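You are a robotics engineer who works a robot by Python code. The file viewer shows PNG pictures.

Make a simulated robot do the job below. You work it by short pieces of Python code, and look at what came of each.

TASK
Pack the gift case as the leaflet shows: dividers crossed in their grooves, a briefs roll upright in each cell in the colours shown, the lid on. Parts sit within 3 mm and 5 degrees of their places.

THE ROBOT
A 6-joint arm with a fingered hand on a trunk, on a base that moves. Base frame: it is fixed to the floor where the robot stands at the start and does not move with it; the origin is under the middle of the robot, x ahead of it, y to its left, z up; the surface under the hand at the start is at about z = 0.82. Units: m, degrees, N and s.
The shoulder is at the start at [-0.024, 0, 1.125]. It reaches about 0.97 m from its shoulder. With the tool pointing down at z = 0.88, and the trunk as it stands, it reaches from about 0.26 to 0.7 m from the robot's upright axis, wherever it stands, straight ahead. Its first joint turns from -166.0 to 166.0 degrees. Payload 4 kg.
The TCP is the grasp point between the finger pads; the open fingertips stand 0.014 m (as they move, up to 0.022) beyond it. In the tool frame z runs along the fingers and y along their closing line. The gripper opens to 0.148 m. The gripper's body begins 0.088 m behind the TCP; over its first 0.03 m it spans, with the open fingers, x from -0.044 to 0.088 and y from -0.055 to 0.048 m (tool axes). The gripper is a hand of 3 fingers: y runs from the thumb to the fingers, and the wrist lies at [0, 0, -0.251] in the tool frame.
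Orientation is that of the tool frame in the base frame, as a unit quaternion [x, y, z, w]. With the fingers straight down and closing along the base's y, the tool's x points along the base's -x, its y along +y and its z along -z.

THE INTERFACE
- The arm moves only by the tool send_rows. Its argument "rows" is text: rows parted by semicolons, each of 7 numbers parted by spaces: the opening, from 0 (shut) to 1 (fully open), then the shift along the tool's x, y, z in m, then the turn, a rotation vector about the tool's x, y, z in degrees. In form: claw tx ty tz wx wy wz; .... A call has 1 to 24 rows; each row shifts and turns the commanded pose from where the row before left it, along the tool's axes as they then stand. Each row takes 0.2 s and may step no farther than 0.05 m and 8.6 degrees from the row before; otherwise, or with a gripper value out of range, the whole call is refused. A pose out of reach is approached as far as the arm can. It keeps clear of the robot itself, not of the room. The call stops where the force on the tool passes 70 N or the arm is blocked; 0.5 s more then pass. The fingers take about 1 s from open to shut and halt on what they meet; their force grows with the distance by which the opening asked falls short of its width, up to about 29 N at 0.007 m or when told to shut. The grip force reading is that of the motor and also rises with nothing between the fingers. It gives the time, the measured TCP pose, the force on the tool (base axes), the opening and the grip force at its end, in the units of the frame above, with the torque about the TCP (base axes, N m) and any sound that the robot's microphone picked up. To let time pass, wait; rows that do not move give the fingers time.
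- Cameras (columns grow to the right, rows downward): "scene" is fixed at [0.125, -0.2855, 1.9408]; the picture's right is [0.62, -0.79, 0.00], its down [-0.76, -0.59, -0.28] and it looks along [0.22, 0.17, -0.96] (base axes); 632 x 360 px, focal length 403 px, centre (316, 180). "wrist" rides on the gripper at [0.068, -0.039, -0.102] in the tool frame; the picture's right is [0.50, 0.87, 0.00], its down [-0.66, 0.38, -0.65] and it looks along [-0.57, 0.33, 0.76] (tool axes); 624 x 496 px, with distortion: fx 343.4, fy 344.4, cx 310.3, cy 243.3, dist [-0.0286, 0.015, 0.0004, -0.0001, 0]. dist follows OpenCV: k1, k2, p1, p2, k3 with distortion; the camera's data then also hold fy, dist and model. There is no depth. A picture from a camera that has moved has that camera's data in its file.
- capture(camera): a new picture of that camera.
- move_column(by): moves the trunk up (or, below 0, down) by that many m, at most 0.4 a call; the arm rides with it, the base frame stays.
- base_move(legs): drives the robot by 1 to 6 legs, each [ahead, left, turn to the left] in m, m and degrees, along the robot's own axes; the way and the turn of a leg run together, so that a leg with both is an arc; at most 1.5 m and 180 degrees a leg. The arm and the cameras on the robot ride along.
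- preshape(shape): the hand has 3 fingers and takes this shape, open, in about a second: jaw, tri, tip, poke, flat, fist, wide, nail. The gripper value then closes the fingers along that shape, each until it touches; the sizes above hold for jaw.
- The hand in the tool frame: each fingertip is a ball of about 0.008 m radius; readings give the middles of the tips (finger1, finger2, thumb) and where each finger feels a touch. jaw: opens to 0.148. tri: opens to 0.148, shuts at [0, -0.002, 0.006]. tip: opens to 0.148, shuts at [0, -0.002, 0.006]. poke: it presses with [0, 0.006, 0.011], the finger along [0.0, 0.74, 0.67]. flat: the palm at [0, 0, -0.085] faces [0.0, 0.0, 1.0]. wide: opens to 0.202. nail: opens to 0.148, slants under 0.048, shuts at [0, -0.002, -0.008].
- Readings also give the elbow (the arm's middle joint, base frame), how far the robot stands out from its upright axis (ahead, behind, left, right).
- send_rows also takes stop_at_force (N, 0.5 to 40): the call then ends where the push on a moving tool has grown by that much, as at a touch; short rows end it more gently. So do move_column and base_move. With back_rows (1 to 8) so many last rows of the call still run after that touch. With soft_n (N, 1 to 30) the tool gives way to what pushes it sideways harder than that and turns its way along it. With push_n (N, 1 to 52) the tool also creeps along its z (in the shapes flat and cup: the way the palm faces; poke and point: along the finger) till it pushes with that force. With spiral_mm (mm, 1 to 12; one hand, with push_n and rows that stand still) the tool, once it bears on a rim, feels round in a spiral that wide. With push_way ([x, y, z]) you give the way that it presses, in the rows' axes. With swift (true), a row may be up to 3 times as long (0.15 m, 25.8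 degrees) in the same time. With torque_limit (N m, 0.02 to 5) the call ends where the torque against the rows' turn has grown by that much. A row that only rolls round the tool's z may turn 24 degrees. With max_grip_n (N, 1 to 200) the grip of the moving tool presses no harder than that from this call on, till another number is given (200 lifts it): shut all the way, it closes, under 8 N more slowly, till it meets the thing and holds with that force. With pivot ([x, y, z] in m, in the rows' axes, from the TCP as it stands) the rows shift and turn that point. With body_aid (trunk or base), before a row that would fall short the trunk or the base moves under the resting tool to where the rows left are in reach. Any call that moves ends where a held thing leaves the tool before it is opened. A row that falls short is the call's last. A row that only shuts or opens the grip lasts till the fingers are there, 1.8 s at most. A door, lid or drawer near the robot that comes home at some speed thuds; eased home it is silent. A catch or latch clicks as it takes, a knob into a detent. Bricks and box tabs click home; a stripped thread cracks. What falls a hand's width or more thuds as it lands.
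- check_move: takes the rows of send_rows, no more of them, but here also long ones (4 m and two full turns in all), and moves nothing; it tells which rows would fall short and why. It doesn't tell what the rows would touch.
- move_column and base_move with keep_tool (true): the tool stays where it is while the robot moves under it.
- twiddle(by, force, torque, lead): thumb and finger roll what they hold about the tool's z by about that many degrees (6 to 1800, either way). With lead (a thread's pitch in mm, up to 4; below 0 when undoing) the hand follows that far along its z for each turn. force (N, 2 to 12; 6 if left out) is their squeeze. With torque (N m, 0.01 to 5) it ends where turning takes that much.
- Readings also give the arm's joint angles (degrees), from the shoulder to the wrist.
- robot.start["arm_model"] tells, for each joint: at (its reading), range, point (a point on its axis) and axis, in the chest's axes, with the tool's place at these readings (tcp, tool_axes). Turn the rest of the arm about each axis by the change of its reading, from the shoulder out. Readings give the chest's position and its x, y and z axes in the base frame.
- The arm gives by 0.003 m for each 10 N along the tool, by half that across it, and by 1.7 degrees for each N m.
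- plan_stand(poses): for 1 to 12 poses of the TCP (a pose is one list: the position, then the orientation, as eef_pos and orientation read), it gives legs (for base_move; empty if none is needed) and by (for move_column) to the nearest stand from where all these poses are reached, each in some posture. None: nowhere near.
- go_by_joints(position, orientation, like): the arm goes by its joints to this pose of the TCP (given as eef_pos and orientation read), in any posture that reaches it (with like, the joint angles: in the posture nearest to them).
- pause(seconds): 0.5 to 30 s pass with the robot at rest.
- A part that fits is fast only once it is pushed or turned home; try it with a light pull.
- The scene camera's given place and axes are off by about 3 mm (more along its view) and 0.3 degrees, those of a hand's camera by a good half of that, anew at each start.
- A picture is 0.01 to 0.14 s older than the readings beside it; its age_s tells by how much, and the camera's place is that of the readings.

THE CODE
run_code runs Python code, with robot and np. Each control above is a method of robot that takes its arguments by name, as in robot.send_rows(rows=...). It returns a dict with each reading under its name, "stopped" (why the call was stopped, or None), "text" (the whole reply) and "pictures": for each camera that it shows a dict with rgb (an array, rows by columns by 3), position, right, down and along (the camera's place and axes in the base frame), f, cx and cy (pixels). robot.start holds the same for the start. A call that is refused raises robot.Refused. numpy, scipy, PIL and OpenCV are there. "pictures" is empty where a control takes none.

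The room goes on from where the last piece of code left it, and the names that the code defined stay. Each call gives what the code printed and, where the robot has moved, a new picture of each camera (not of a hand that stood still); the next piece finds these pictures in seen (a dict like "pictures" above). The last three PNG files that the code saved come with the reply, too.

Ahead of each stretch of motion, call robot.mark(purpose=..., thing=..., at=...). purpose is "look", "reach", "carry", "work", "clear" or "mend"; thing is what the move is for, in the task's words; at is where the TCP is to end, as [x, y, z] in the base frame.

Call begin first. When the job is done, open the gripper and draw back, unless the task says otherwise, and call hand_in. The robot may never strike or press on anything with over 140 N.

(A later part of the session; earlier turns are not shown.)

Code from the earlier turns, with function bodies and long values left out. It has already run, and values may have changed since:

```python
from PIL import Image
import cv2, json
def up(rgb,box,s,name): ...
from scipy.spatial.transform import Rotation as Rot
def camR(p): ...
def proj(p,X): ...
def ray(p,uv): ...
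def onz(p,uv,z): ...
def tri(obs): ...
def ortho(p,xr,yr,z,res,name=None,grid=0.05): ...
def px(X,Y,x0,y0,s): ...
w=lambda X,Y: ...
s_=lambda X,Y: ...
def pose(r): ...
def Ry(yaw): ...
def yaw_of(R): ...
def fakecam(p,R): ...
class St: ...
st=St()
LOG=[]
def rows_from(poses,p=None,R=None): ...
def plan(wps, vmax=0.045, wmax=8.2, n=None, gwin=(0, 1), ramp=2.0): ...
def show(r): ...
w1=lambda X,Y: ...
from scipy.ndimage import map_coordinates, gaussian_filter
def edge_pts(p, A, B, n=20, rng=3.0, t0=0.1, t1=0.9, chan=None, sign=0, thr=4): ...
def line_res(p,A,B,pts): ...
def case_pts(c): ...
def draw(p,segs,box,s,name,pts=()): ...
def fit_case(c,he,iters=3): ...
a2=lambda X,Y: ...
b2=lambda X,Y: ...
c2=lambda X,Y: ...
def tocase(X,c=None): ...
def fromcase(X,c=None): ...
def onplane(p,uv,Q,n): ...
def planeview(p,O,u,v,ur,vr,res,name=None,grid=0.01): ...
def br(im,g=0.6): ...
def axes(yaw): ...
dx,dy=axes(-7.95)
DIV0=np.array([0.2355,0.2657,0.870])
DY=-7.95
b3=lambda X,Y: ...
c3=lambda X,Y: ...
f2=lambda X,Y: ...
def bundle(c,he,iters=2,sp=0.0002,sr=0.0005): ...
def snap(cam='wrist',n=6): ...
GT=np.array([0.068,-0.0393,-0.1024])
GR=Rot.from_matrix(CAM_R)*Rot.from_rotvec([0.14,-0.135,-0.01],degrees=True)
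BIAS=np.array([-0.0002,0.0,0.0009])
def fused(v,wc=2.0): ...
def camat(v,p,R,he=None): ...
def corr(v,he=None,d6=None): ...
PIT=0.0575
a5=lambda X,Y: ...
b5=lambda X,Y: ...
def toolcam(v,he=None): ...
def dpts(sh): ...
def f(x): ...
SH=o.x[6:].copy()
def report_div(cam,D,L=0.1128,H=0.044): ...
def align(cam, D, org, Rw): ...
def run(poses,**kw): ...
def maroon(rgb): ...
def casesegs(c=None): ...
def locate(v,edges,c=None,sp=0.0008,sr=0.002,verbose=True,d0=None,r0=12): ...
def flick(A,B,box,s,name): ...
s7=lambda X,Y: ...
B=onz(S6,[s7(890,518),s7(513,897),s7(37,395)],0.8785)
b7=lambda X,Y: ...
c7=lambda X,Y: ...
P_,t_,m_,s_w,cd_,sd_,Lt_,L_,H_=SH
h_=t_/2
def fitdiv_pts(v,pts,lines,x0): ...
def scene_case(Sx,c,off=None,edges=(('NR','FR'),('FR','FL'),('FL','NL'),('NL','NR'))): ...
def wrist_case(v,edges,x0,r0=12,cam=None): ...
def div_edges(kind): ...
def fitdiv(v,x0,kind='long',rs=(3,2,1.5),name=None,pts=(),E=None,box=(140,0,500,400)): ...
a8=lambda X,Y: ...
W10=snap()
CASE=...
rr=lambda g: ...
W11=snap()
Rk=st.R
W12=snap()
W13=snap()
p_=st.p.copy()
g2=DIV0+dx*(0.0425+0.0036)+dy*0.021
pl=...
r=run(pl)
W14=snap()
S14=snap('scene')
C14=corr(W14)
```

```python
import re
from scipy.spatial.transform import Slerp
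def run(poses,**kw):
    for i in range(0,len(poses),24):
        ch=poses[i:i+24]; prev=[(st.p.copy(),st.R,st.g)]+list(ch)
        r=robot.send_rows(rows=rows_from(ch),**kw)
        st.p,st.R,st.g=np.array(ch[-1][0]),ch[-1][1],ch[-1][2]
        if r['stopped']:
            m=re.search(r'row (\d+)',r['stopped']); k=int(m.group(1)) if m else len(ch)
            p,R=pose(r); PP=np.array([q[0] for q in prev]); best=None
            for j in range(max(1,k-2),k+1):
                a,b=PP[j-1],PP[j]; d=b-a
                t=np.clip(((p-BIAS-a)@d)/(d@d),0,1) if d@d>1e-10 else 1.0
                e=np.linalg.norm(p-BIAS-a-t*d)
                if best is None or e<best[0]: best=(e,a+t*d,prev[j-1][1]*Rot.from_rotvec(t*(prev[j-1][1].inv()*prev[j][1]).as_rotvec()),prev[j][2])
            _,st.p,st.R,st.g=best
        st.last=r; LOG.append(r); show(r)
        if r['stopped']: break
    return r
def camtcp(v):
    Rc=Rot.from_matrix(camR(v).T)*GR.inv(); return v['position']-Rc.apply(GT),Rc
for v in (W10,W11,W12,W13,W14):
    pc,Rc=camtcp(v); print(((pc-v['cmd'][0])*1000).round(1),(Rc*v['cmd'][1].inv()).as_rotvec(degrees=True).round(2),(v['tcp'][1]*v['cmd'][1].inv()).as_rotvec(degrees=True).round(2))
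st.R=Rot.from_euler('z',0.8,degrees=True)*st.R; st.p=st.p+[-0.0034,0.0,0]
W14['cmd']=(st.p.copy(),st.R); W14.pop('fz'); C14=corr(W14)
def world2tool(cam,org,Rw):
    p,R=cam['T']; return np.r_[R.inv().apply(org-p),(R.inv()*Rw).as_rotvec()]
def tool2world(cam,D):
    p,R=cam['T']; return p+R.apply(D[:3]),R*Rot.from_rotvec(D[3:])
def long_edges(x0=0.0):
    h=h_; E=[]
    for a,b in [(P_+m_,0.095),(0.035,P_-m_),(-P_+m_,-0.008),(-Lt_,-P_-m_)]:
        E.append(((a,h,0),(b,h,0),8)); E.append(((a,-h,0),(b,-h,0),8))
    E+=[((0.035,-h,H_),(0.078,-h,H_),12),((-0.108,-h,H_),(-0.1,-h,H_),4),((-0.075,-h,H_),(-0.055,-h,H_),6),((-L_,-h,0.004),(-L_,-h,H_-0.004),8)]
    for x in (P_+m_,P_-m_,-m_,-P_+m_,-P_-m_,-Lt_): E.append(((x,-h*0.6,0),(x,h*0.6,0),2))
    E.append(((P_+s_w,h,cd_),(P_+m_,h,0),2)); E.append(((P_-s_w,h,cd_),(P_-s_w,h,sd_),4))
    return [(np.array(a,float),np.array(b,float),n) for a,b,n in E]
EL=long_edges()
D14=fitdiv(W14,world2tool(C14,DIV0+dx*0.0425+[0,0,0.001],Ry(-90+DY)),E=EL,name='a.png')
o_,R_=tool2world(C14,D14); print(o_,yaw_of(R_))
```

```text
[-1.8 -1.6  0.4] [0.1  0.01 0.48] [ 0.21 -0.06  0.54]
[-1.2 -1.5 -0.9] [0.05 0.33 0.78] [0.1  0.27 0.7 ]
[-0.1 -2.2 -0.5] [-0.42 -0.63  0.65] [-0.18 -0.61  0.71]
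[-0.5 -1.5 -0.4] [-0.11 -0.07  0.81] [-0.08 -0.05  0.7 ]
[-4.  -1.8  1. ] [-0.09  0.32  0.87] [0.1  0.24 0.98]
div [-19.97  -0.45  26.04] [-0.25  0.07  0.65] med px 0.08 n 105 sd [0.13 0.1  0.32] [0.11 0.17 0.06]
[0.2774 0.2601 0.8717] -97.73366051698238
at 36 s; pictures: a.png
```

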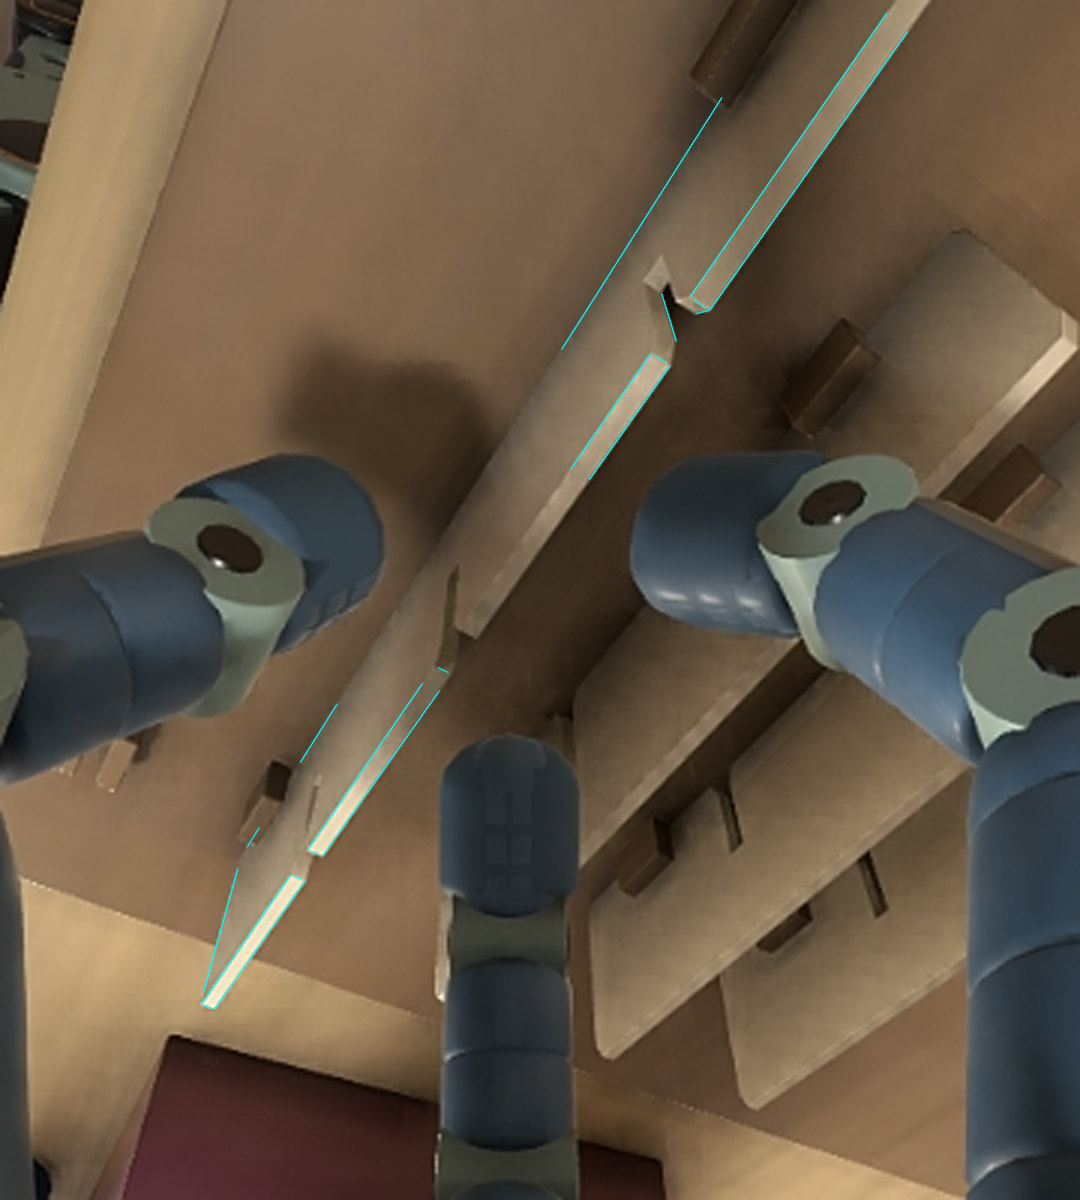

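```python
def grasp_pose(D,want):
    Rd=Rot.from_rotvec([0,0,D[5]]); return st.p+st.R.apply(D[:3]-Rd.apply(want)),st.R*Rd
pg,Rg=grasp_pose(D14,np.array([-0.021,-0.003,-0.009])); print(pg)
pl=plan([(pg,Rg,0.19)],n=4); pl+=[(pg,Rg,0.0)]
r=run(pl,max_grip_n=12)
W15=snap(); D15=fitdiv(W15,np.array([-0.021,-0.003,-0.009,0,0,0]),E=EL,name='a.png',rs=(5,3,2,1.5))
up(br(W15['rgb'],0.7),(240,150,380,290),8,'b.png')
```

```text
[0.2835 0.2808 0.862 ]
t=38.7 p=[0.2835 0.2803 0.8625] yaw=-97.95 tilt=(-0.06,0.25) F=[0.5, -0.6, 0.0] T=[0.03, 0.02, -0.01] w=0.0000 gf=12.2 stop=None
   err mm [-0.  -0.5  0.5] rot [ 0.25  0.06 -0.15] q [-42.4, 28.6, 0.0, 122.0, -12.2, 24.2, 61.2] tips [[0.0068, 0.0049, 0.0061], [-0.0066, 0.0049, 0.0065], [-0.0001, -0.009, 0.0069]]
    touch: [[0.0036, 0.0007, 0.0064], [-0.0048, 0.0012, 0.0064], [-0.0002, -0.005, 0.0054]]
div [-22.36  -2.76  -8.92] [ 0.47 -0.24  1.26] med px 0.23 n 53 sd [0.2  0.12 0.26] [0.16 0.13 0.07]
at 39 s; pictures: scene, wrist, a.png, b.png
```

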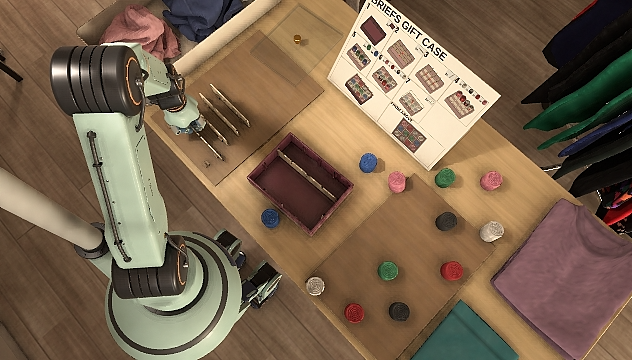

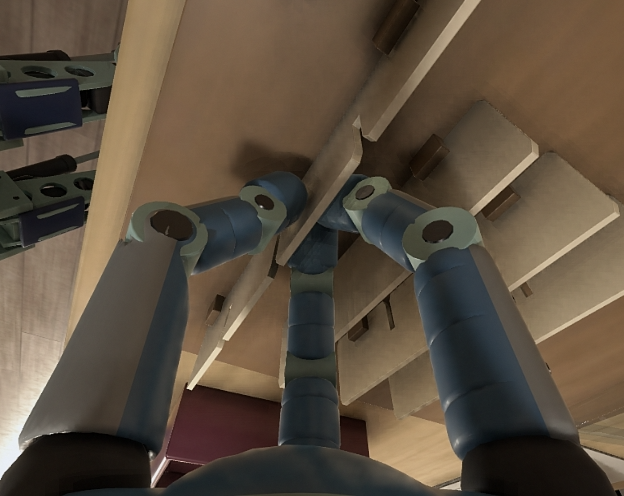

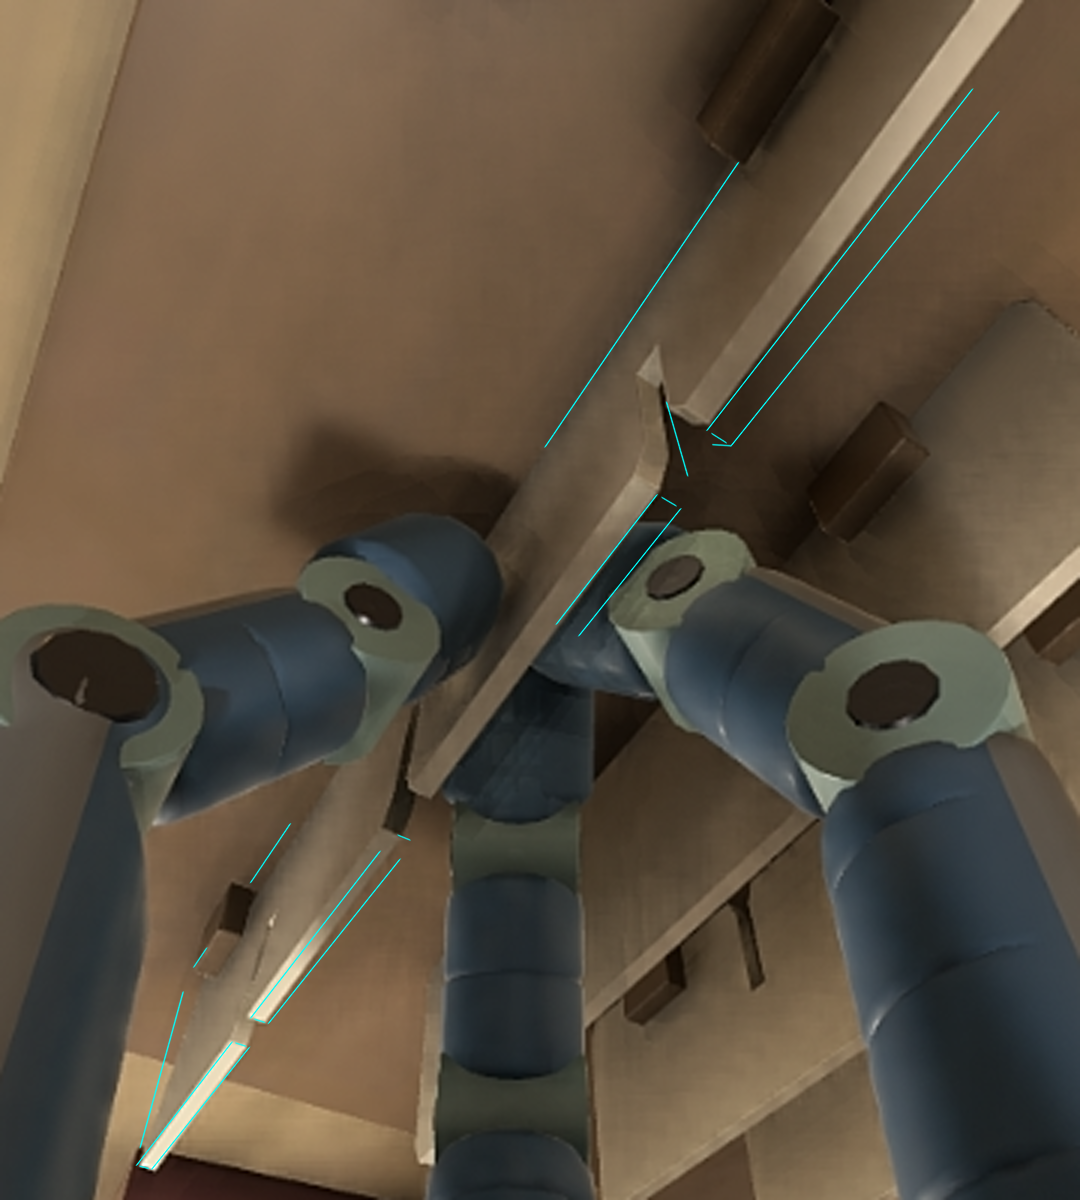

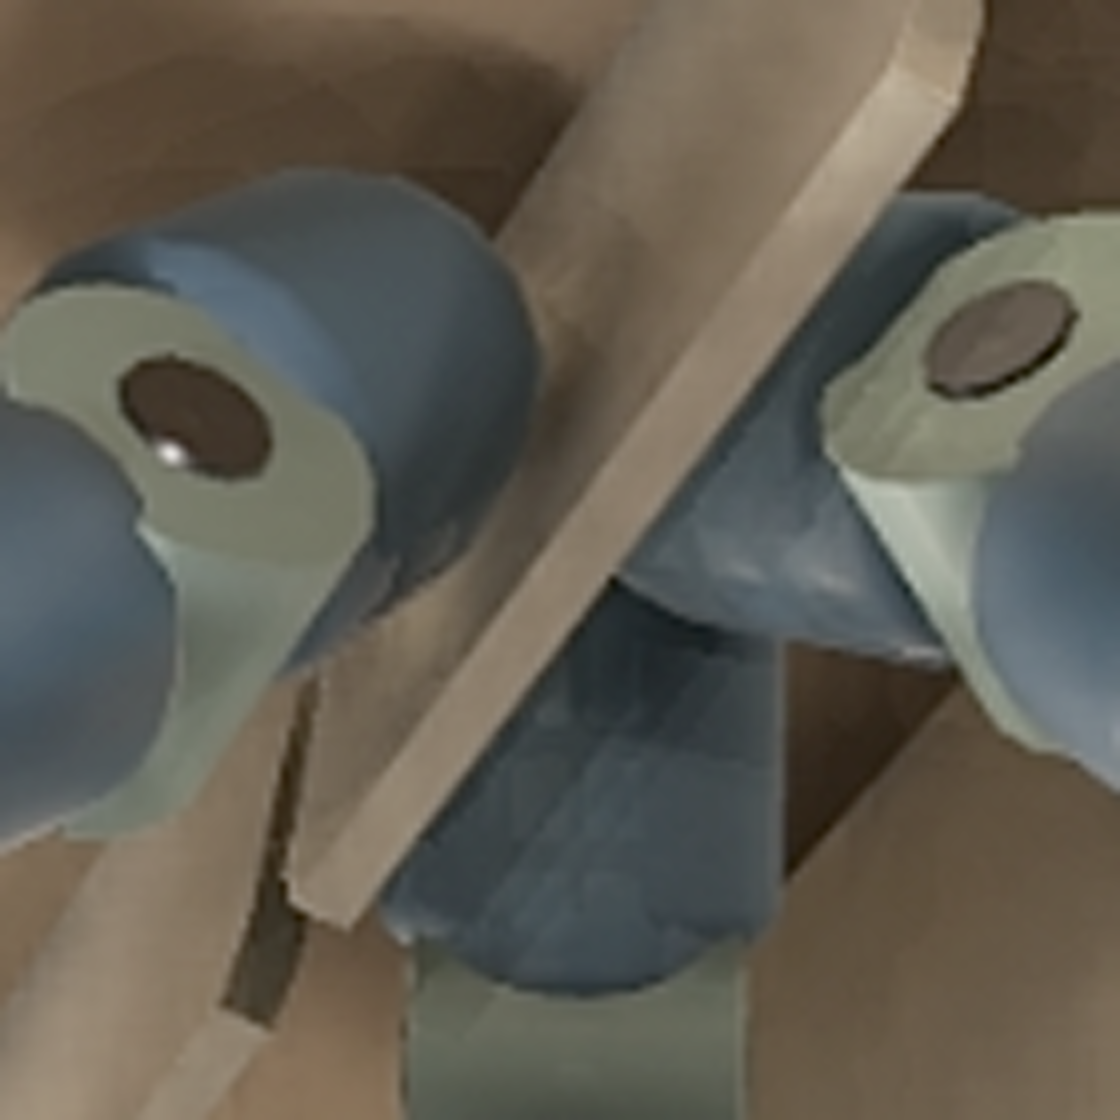

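```python
def edge_score(v,x,E,G):
    TC=toolcam(v); Rd=Rot.from_rotvec(x[3:]); tot=0
    A=Rd.apply(np.array([a for a,b,n in E]))+x[:3]; B=Rd.apply(np.array([b for a,b,n in E]))+x[:3]
    ts=np.linspace(0.1,0.9,8); X=A[:,None]+ts[None,:,None]*(B-A)[:,None]; uv=proj(TC,X); d=uv[:,-1]-uv[:,0]; d/=np.linalg.norm(d,axis=1,keepdims=True)+1e-9
    gx=map_coordinates(G[0],[uv[...,1],uv[...,0]],order=1); gy=map_coordinates(G[1],[uv[...,1],uv[...,0]],order=1)
    s=np.sqrt(np.abs(gx*d[:,1:2]-gy*d[:,0:1])).mean(1)
    return (s*np.array([n for a,b,n in E])).sum()
def autodiv(v,x0,E,name=None,spread=(0.002,0.002,0.002,4,2,1.5),N=2500,box=(140,0,500,400)):
    gimg=gaussian_filter(np.log(v['rgb'][...,1].astype(float)+10),1.2); G=(np.gradient(gimg,axis=1),np.gradient(gimg,axis=0))
    rng=np.random.default_rng(0); sp=np.r_[spread[:3],np.radians(spread[3:])]; mu=np.array(x0,float); cov=np.diag(sp**2)
    for it in range(6):
        Xs=rng.multivariate_normal(mu,cov,N if it==0 else N//3); sc_=np.array([edge_score(v,x,E,G) for x in Xs]); top=Xs[np.argsort(-sc_)[:40]]
        mu=top.mean(0); cov=np.cov(top.T)*1.3+np.diag((sp*0.03)**2)
    return fitdiv(v,top[0],E=E,name=name,box=box)
D15=autodiv(W15,np.array([-0.021,-0.004,-0.009,0,0,0]),EL)
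CASE=np.r_[wrist_case(W13,[('NR','FR',0.2,0.3),('NR','FR',0.55,0.95),('FR','FL',0.2,0.45),('FR','FL',0.62,0.72)],[0.345,-0.068,-5.0],r0=8),CASE[3:]]
x=wrist_case(W14,[('FLb','NLb',.03,.15),('FLb','NLb',.55,.95),('FL','FLb',.15,.85),('NL','NLb',.15,.85),('NR','FR',.02,.1)],CASE[:3],r0=6)
```

```text
div [-21.28  -5.06  -9.87] [-3.62 -0.01 -0.13] med px 0.07 n 101 sd [0.12 0.08 0.2 ] [0.12 0.11 0.04]
[ 0.3424 -0.0705 -5.2207] [('NR', 'FR', 1, -0.07), ('NR', 'FR', 15, -0.0), ('FR', 'FL', 12, -0.29), ('FR', 'FL', 5, 0.54)]
[ 0.3438 -0.071  -2.6903] [('FLb', 'NLb', 16, -0.29), ('FLb', 'NLb', 16, -0.06), ('FL', 'FLb', 16, 0.24), ('NL', 'NLb', 16, -0.2), ('NR', 'FR', 6, -0.81)]
at 39 s; pictures: none, as the robot has not moved
```

```python
s14=lambda X,Y:px(X,Y,240,125,8)
A=onz(S14,[s14(403,55),s14(915,478),s14(566,893),s14(52,420)],0.8785)
print(np.degrees(np.arctan2(-(A[0]-A[1])[0],(A[0]-A[1])[1])),np.degrees(np.arctan2(-(A[3]-A[2])[0],(A[3]-A[2])[1])),np.degrees(np.arctan2(-(B[2]-B[1])[0],(B[2]-B[1])[1])))
CASE[:3]=[0.343,-0.0707,-4.6]
RT=Ry(-90+CASE[2]); tg=fromcase([-PIT/2+0.003,0.021,0.928])
robot.mark(purpose='carry',thing='second long divider',at=[tg[0],tg[1],0.862])
p_=st.p.copy()
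pl=plan([(p_+[0,0,0.03],st.R,0),(p_+[0.004,-0.04,0.074],st.R,0),(tg+[-0.006,0.05,0.016],RT,0),(tg,RT,0)],vmax=0.04,ramp=3)
r=run(pl)
W16=snap(); D16=autodiv(W16,D15,EL,name='a.png',spread=(0.002,0.002,0.002,5,4,2))
```

```text
-3.1812785595665383 -4.461669841096532 -8.408280052509928
t=41.9 p=[ 0.3177 -0.0483  0.9286] yaw=-94.46 tilt=(0.17,0.16) F=[-0.1, -0.4, -0.1] T=[-0.02, 0.0, -0.01] w=0.0004 gf=11.9 stop=None
   err mm [-1.3 -0.6  0.6] rot [ 0.16 -0.17  0.14] q [8.3, 10.9, 0.0, 134.5, 2.5, 27.0, -5.9] tips [[0.0059, 0.0051, 0.0047], [-0.0045, 0.0044, 0.0052], [-0.0005, -0.0088, 0.0067]]
    touch: [-, -, [-0.0006, -0.0045, 0.006]]
div [-21.45  -4.47 -10.44] [-3.77  0.77 -0.47] med px 0.08 n 112 sd [0.12 0.08 0.19] [0.06 0.1  0.03]
at 42 s; pictures: scene, wrist, a.png
```

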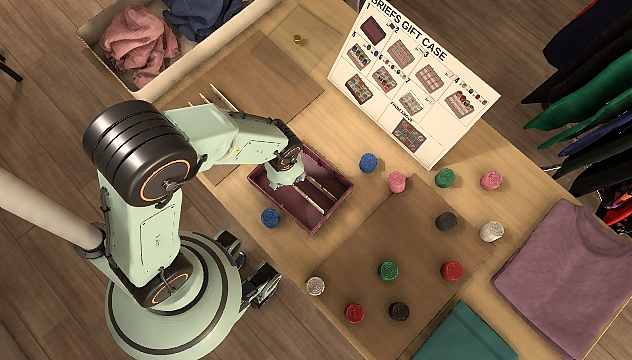

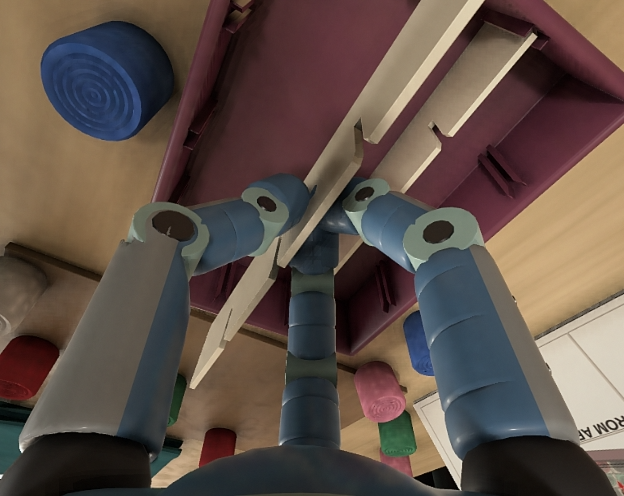

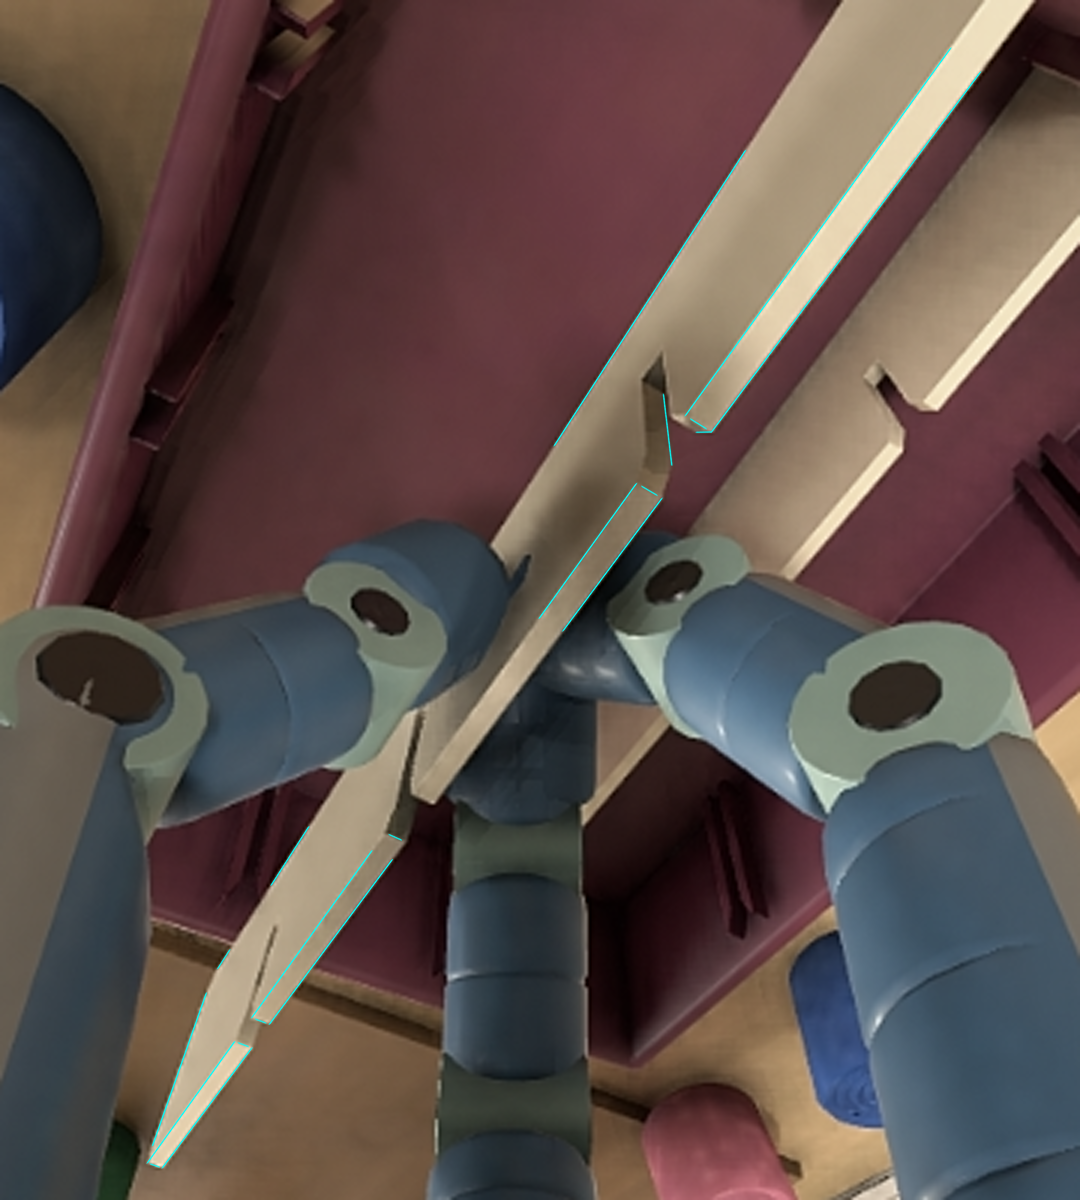

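```python
EDG_N=[('NR','NL',0.3,0.72),('NR','FR',0.12,0.3),('NR','FR',0.45,0.6),('NR','FR',0.82,0.97),('FR','FL',0.03,0.25),('FR','FL',0.66,0.97),('FL','NL',0.03,0.28)]
CASE=np.r_[wrist_case(W16,EDG_N,CASE[:3],r0=8),CASE[3:]]
C16=locate(W16,EDG_N,r0=4,sp=0.0015,sr=0.003); report_div(C16,D16,L_,H_)
draw(C16,casesegs(),(0,0,624,496),2,'b.png')
ex,ey=axes(CASE[2])
Image.fromarray(br(planeview(C16,fromcase([0,0,0.872]),-ey,ex,(-0.125,0.125),(-0.1,0.1),0.0002),0.6)).save('a.png')
```

```text
[ 0.3418 -0.0703 -3.1336] [('NR', 'NL', 13, -0.03), ('NR', 'FR', 6, -0.02), ('NR', 'FR', 14, 0.1), ('NR', 'FR', 8, 0.18), ('FR', 'FL', 16, 0.05), ('FR', 'FL', 14, 0.02), ('FL', 'NL', 9, 0.04)]
d [ 0.02 -0.1   0.01] [0.04 0.02 0.03] [('NR', 'NL', 12, -0.02), ('NR', 'FR', 6, -0.04), ('NR', 'FR', 14, 0.03), ('NR', 'FR', 8, 0.06), ('FR', 'FL', 16, 0.01), ('FR', 'FL', 14, -0.01), ('FL', 'NL', 9, -0.01)]
tcp vs cmd mm [-0.7 -0.5  0.7] [ 0.08 -0.03  0.07]
far bot [ -28.5 -112.   893.7]
near bot [-25.  112.2 897. ]
far top [ -31.4 -112.6  937.4]
near top [-27.9 111.6 940.7]
mid bot [-26.7   0.1 895.4]
at 42 s; pictures: b.png, a.png
```

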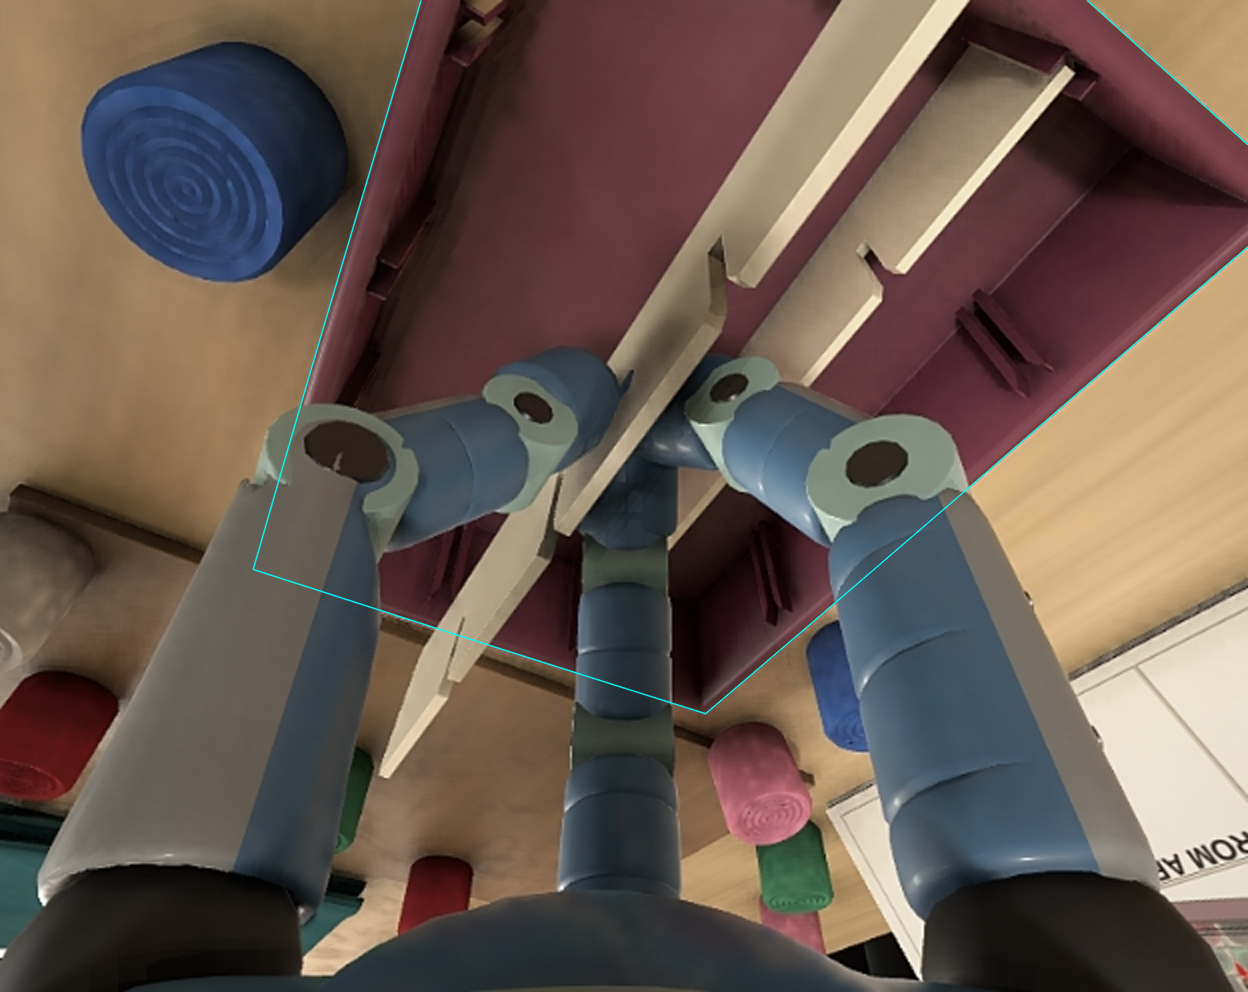

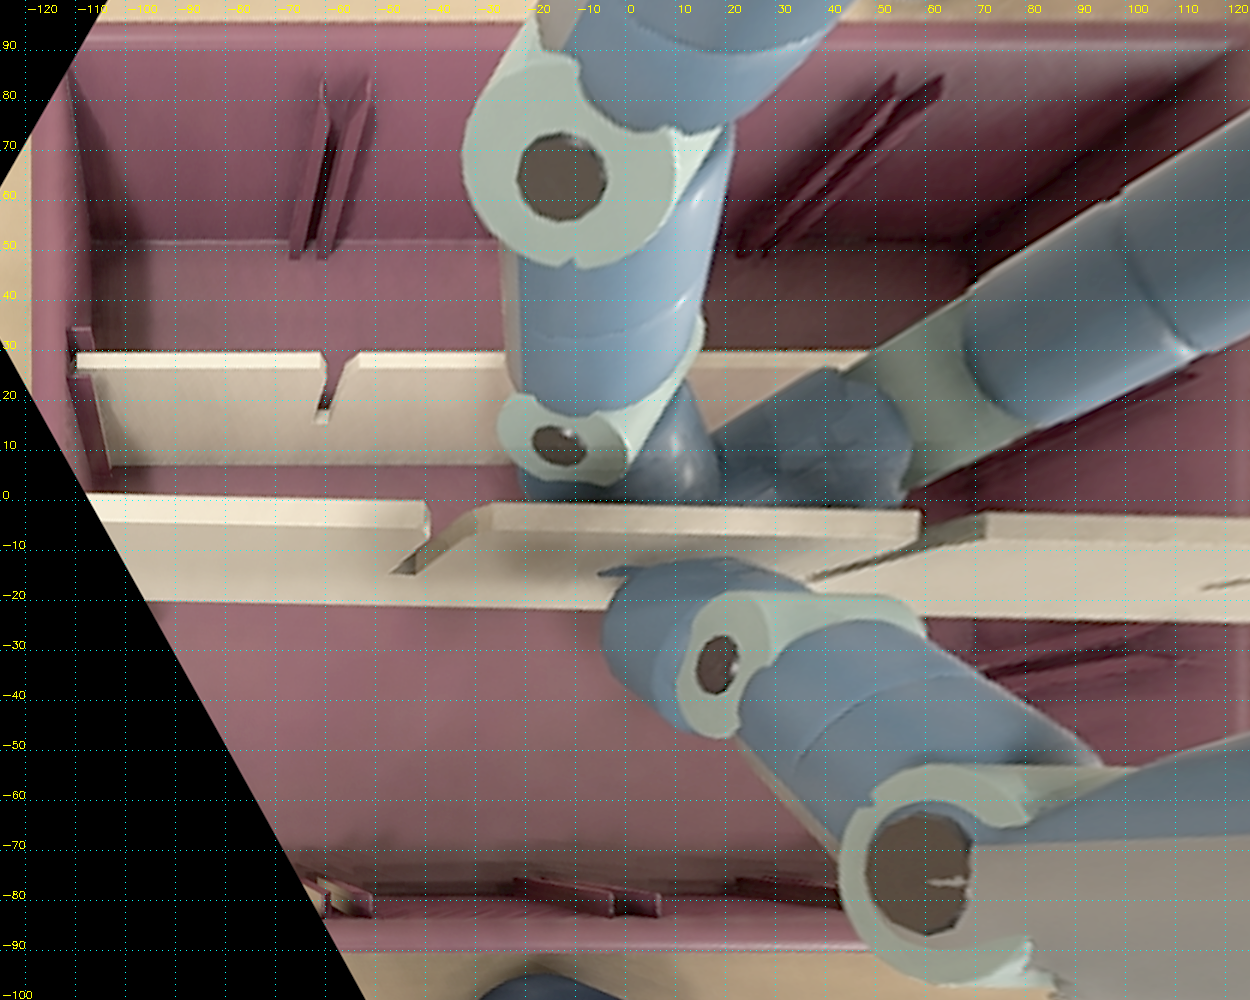

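```python
PIT=0.057; SH=SH*0.057/SH[0]; P_,t_,m_,s_w,cd_,sd_,Lt_,L_,H_=SH; h_=t_/2; LS=L_-P_/2; LtS=Lt_-P_/2; EL=long_edges()
D16=fitdiv(W16,D16+[0.0008,-0.0003,-0.0008,0,0,0],E=EL); report_div(C16,D16,L_,H_)
RT=Ry(-90+CASE[2])
pa,Ra=align(C16,D16,fromcase([-PIT/2,-0.0005,0.883+H_]),RT)
print(pa,(Ra*st.R.inv()).as_rotvec(degrees=True))
pl=plan([(pa,Ra,0)],n=2)
z_end=pa-[0,0,0.883-0.8245]
pl+=[(pa+(z_end-pa)*k/12,Ra,0) for k in range(1,13)]
r=run(pl,stop_at_force=4)
W17=snap(); D17=autodiv(W17,D16,EL,name='a.png')
```

```text
div [-20.69  -4.78 -11.23] [-3.77  0.77 -0.47] med px 0.08 n 112 sd [0.11 0.08 0.19] [0.06 0.1  0.03]
tcp vs cmd mm [-0.7 -0.5  0.7] [ 0.08 -0.03  0.07]
far bot [ -28.8 -110.2  894.9]
near bot [-25.3 111.9 898.2]
far top [ -31.7 -110.8  938.2]
near top [-28.2 111.4 941.5]
mid bot [-27.1   0.9 896.6]
[ 0.3193 -0.0486  0.9139] [-0.5923  3.8486  0.9295]
t=45.5 p=[ 0.3165 -0.0485  0.8585] yaw=-93.87 tilt=(-3.90,-0.35) F=[0.2, 0.5, 1.1] T=[-0.02, -0.03, 0.01] w=0.0008 gf=12.0 stop=stopped in row 14: the force on the tool changed by as much as was asked; the commanded pose now lies on the row's line, as far along as the tool got
   err mm [-2.8  0.1  0.9] rot [ 0.25  0.06 -0.23] q [7.4, 23.2, 0.0, 132.1, 0.4, 21.0, -4.0] tips [[0.0059, 0.0051, 0.0047], [-0.0045, 0.0044, 0.0052], [-0.0006, -0.008, 0.006]]
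    touch: [-, -, [-0.0004, -0.0033, 0.0058]]
div [-20.31  -4.7  -12.21] [-3.88  1.14 -0.94] med px 0.1 n 118 sd [0.19 0.14 0.33] [0.09 0.21 0.07]
at 46 s; pictures: scene, wrist, a.png
```

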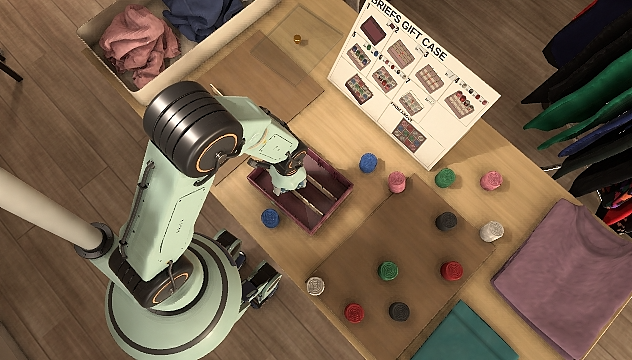

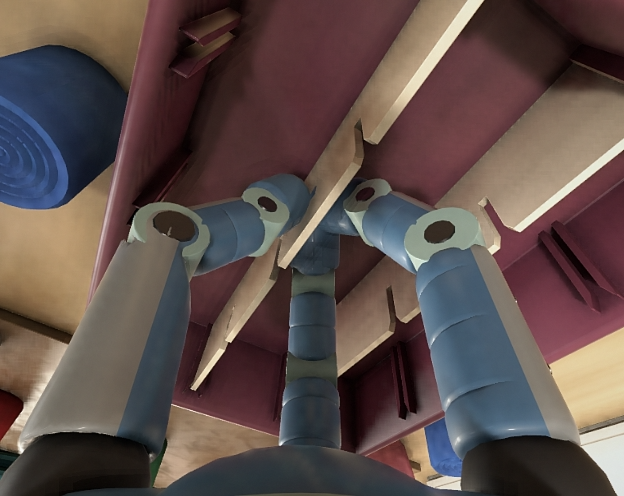

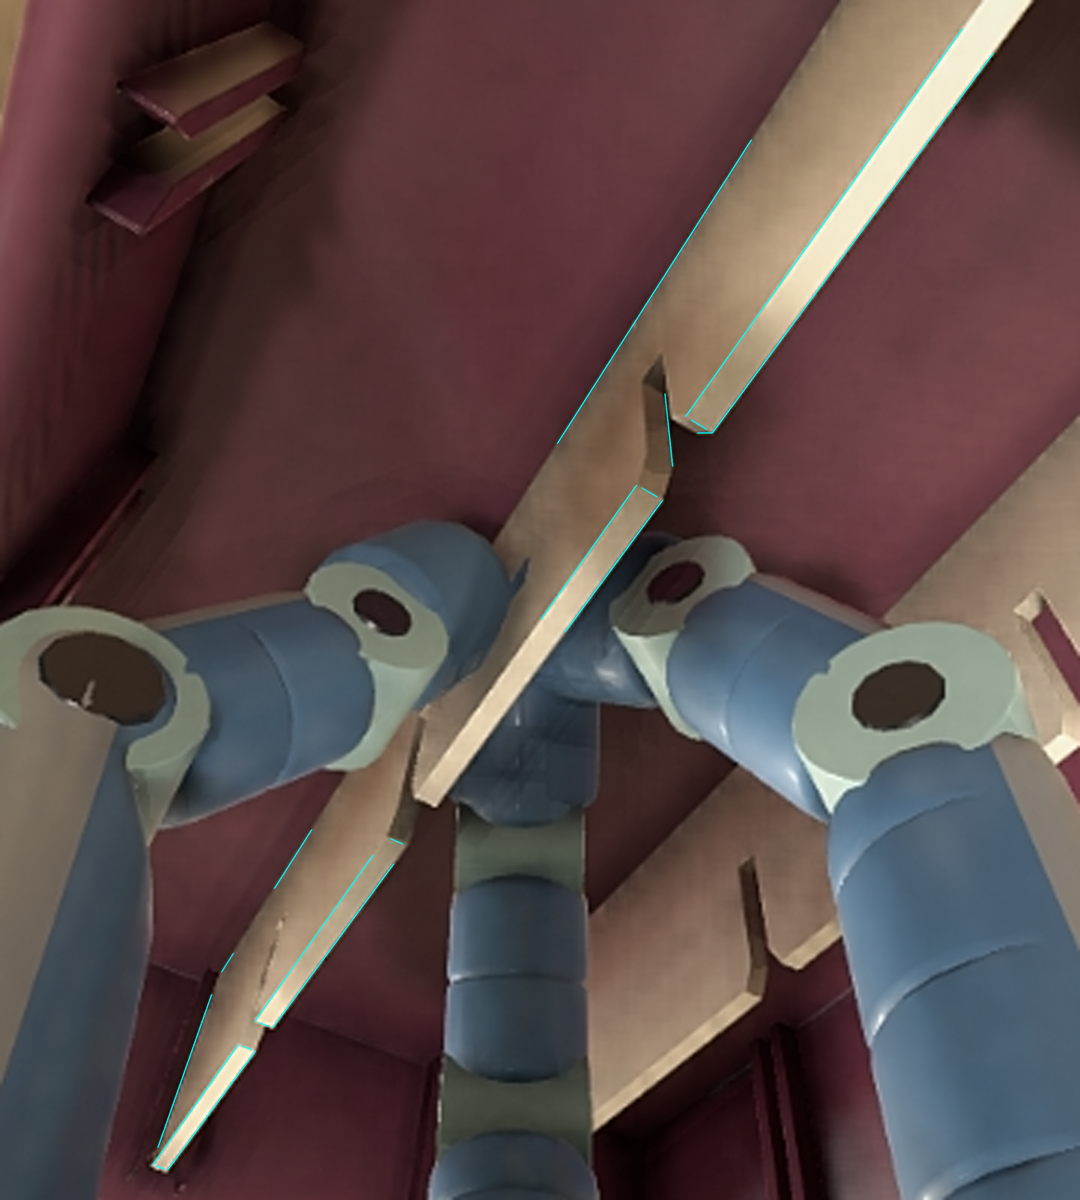

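```python
robot.mark(purpose='clear',thing='second long divider',at=[st.p[0],st.p[1],0.90])
r=run([(st.p.copy(),st.R,0.13)])
W18=snap(); D18=autodiv(W18,D17,EL,name='a.png')
```

```text
t=46.6 p=[ 0.3165 -0.0485  0.8585] yaw=-93.87 tilt=(-3.90,-0.35) F=[0.4, 0.7, 0.5] T=[0.0, 0.01, 0.0] w=0.0203 gf=0.0 stop=None
   err mm [-2.8  0.1  0.9] rot [ 0.25  0.06 -0.23] q [7.4, 23.2, 0.0, 132.1, 0.4, 21.0, -4.0] tips [[0.0154, 0.0097, 0.0047], [-0.0147, 0.0092, 0.0048], [-0.0006, -0.0184, 0.0053]]
    mean force: [0.25, -0.04, 0.36]
div [-20.23  -4.68 -12.28] [-3.89  1.2  -0.96] med px 0.09 n 115 sd [0.19 0.14 0.35] [0.09 0.22 0.07]
at 47 s; pictures: scene, wrist, a.png
```

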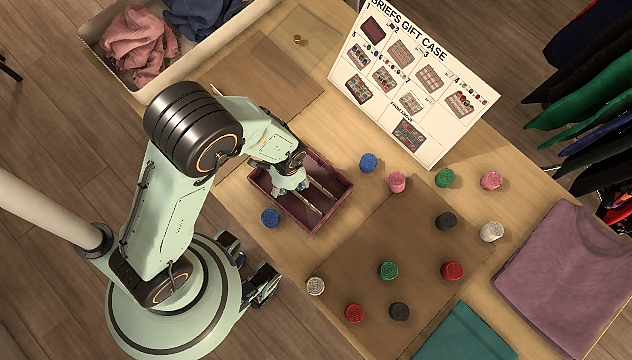

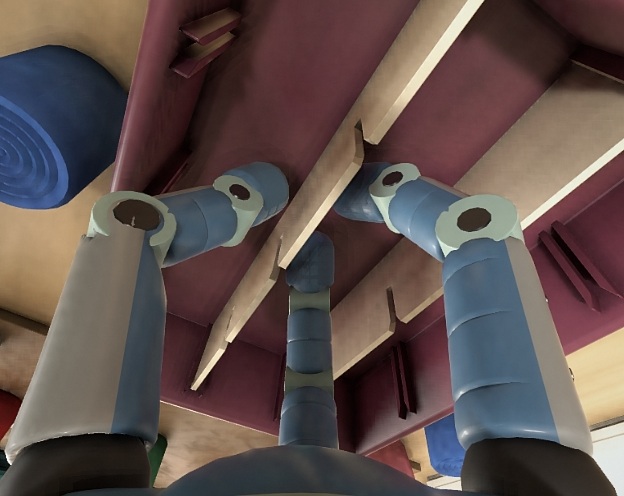

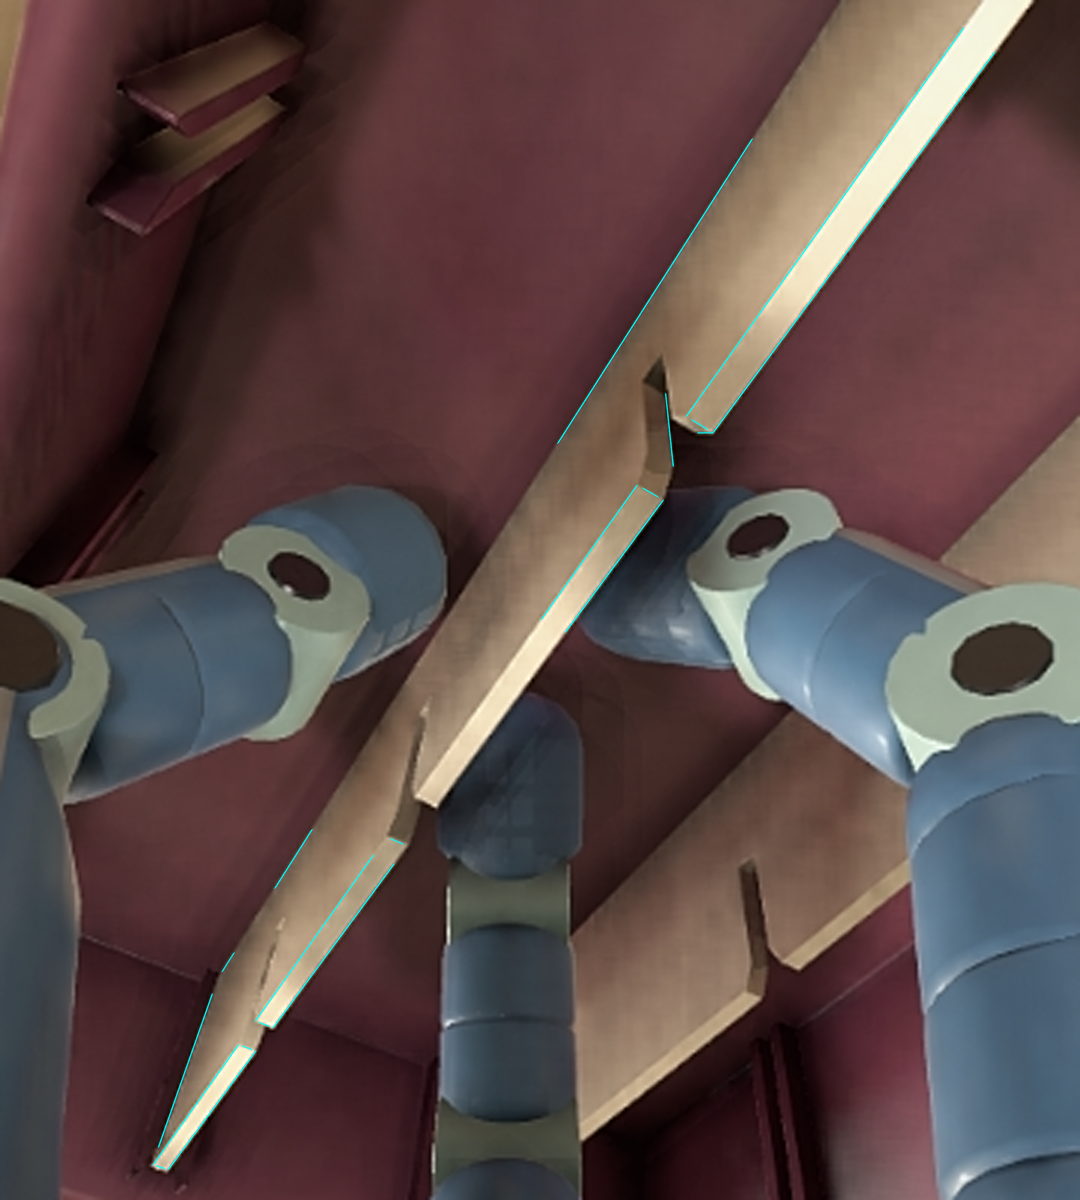

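```python
def short_edges(held=False):
    h=h_; E=[]; Q=P_/2
    for a,b in [(0.016,0.072),(-LtS,-0.026)]:
        E.append(((a,h,0),(b,h,0),14)); E.append(((a,-h,0),(b,-h,0),14))
    E+=[((Q+0.006,-h,H_),(0.048 if not held else 0.076,-h,H_),8),((-0.080,-h,H_),(-0.068,-h,H_),4),((-LS,-h,0.004),(-LS,-h,H_-0.004),8)]
    E.append(((-LtS,-h*0.6,0),(-LtS,h*0.6,0),3))
    E+=[((Q+s_w,-h,H_-sd_),(Q+s_w,-h,H_-cd_),4),((Q-s_w,h,H_-sd_),(Q-s_w,h,H_-cd_),3)]
    return [(np.array(a,float),np.array(b,float),n) for a,b,n in E]
ES=short_edges(); ESH=short_edges(True)
def to_short(k):
    p_=st.p.copy(); g=DIV0+dx*(0.0425*k+0.003); Rn=Ry(-90+DY+0.15); hov=np.r_[g[:2],0.897]
    robot.mark(purpose='reach',thing='short divider %d'%(k-1),at=[g[0],g[1],0.865])
    Rm=Rot.from_rotvec((Rn*st.R.inv()).as_rotvec()*0.3)*st.R
    d=hov-p_; d[2]=0; d/=np.linalg.norm(d)
    pl=plan([(np.r_[p_[:2],max(0.9,p_[2]+0.012)],st.R,st.g),(np.r_[p_[:2],0.927]+d*0.045,Rm,0.2),(hov-d*0.04+[0,0,0.022],Rn,0.25),(hov,Rn,0.25)],vmax=0.045,ramp=3)
    r=run(pl); v=snap(); C=corr(v)
    D=autodiv(v,world2tool(C,DIV0+dx*0.0425*k+[0,0,0.001],Ry(-90+DY+0.15)),ES,name='a.png',spread=(0.0015,0.0015,0.0015,1,0.5,0.5))
    return v,D
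W19,D19=to_short(2)
```

```text
t=49.3 p=[0.3208 0.2531 0.8968] yaw=-97.95 tilt=(-0.08,0.09) F=[0.4, -1.0, -0.3] T=[-0.03, -0.01, -0.02] w=0.0355 gf=0.1 stop=None
   err mm [-1.9 -0.4 -0.2] rot [ 0.09  0.08 -0.15] q [-36.6, 24.3, 0.0, 119.5, -8.7, 30.3, 51.9] tips [[0.022, 0.013, 0.006], [-0.0225, 0.013, 0.0065], [0.0001, -0.0263, 0.006]]
div [ 1.14 -2.33 26.61] [ 0.11 -0.54 -0.05] med px 0.1 n 85 sd [0.15 0.19 0.65] [0.11 0.43 0.12]
at 49 s; pictures: scene, wrist, a.png
```

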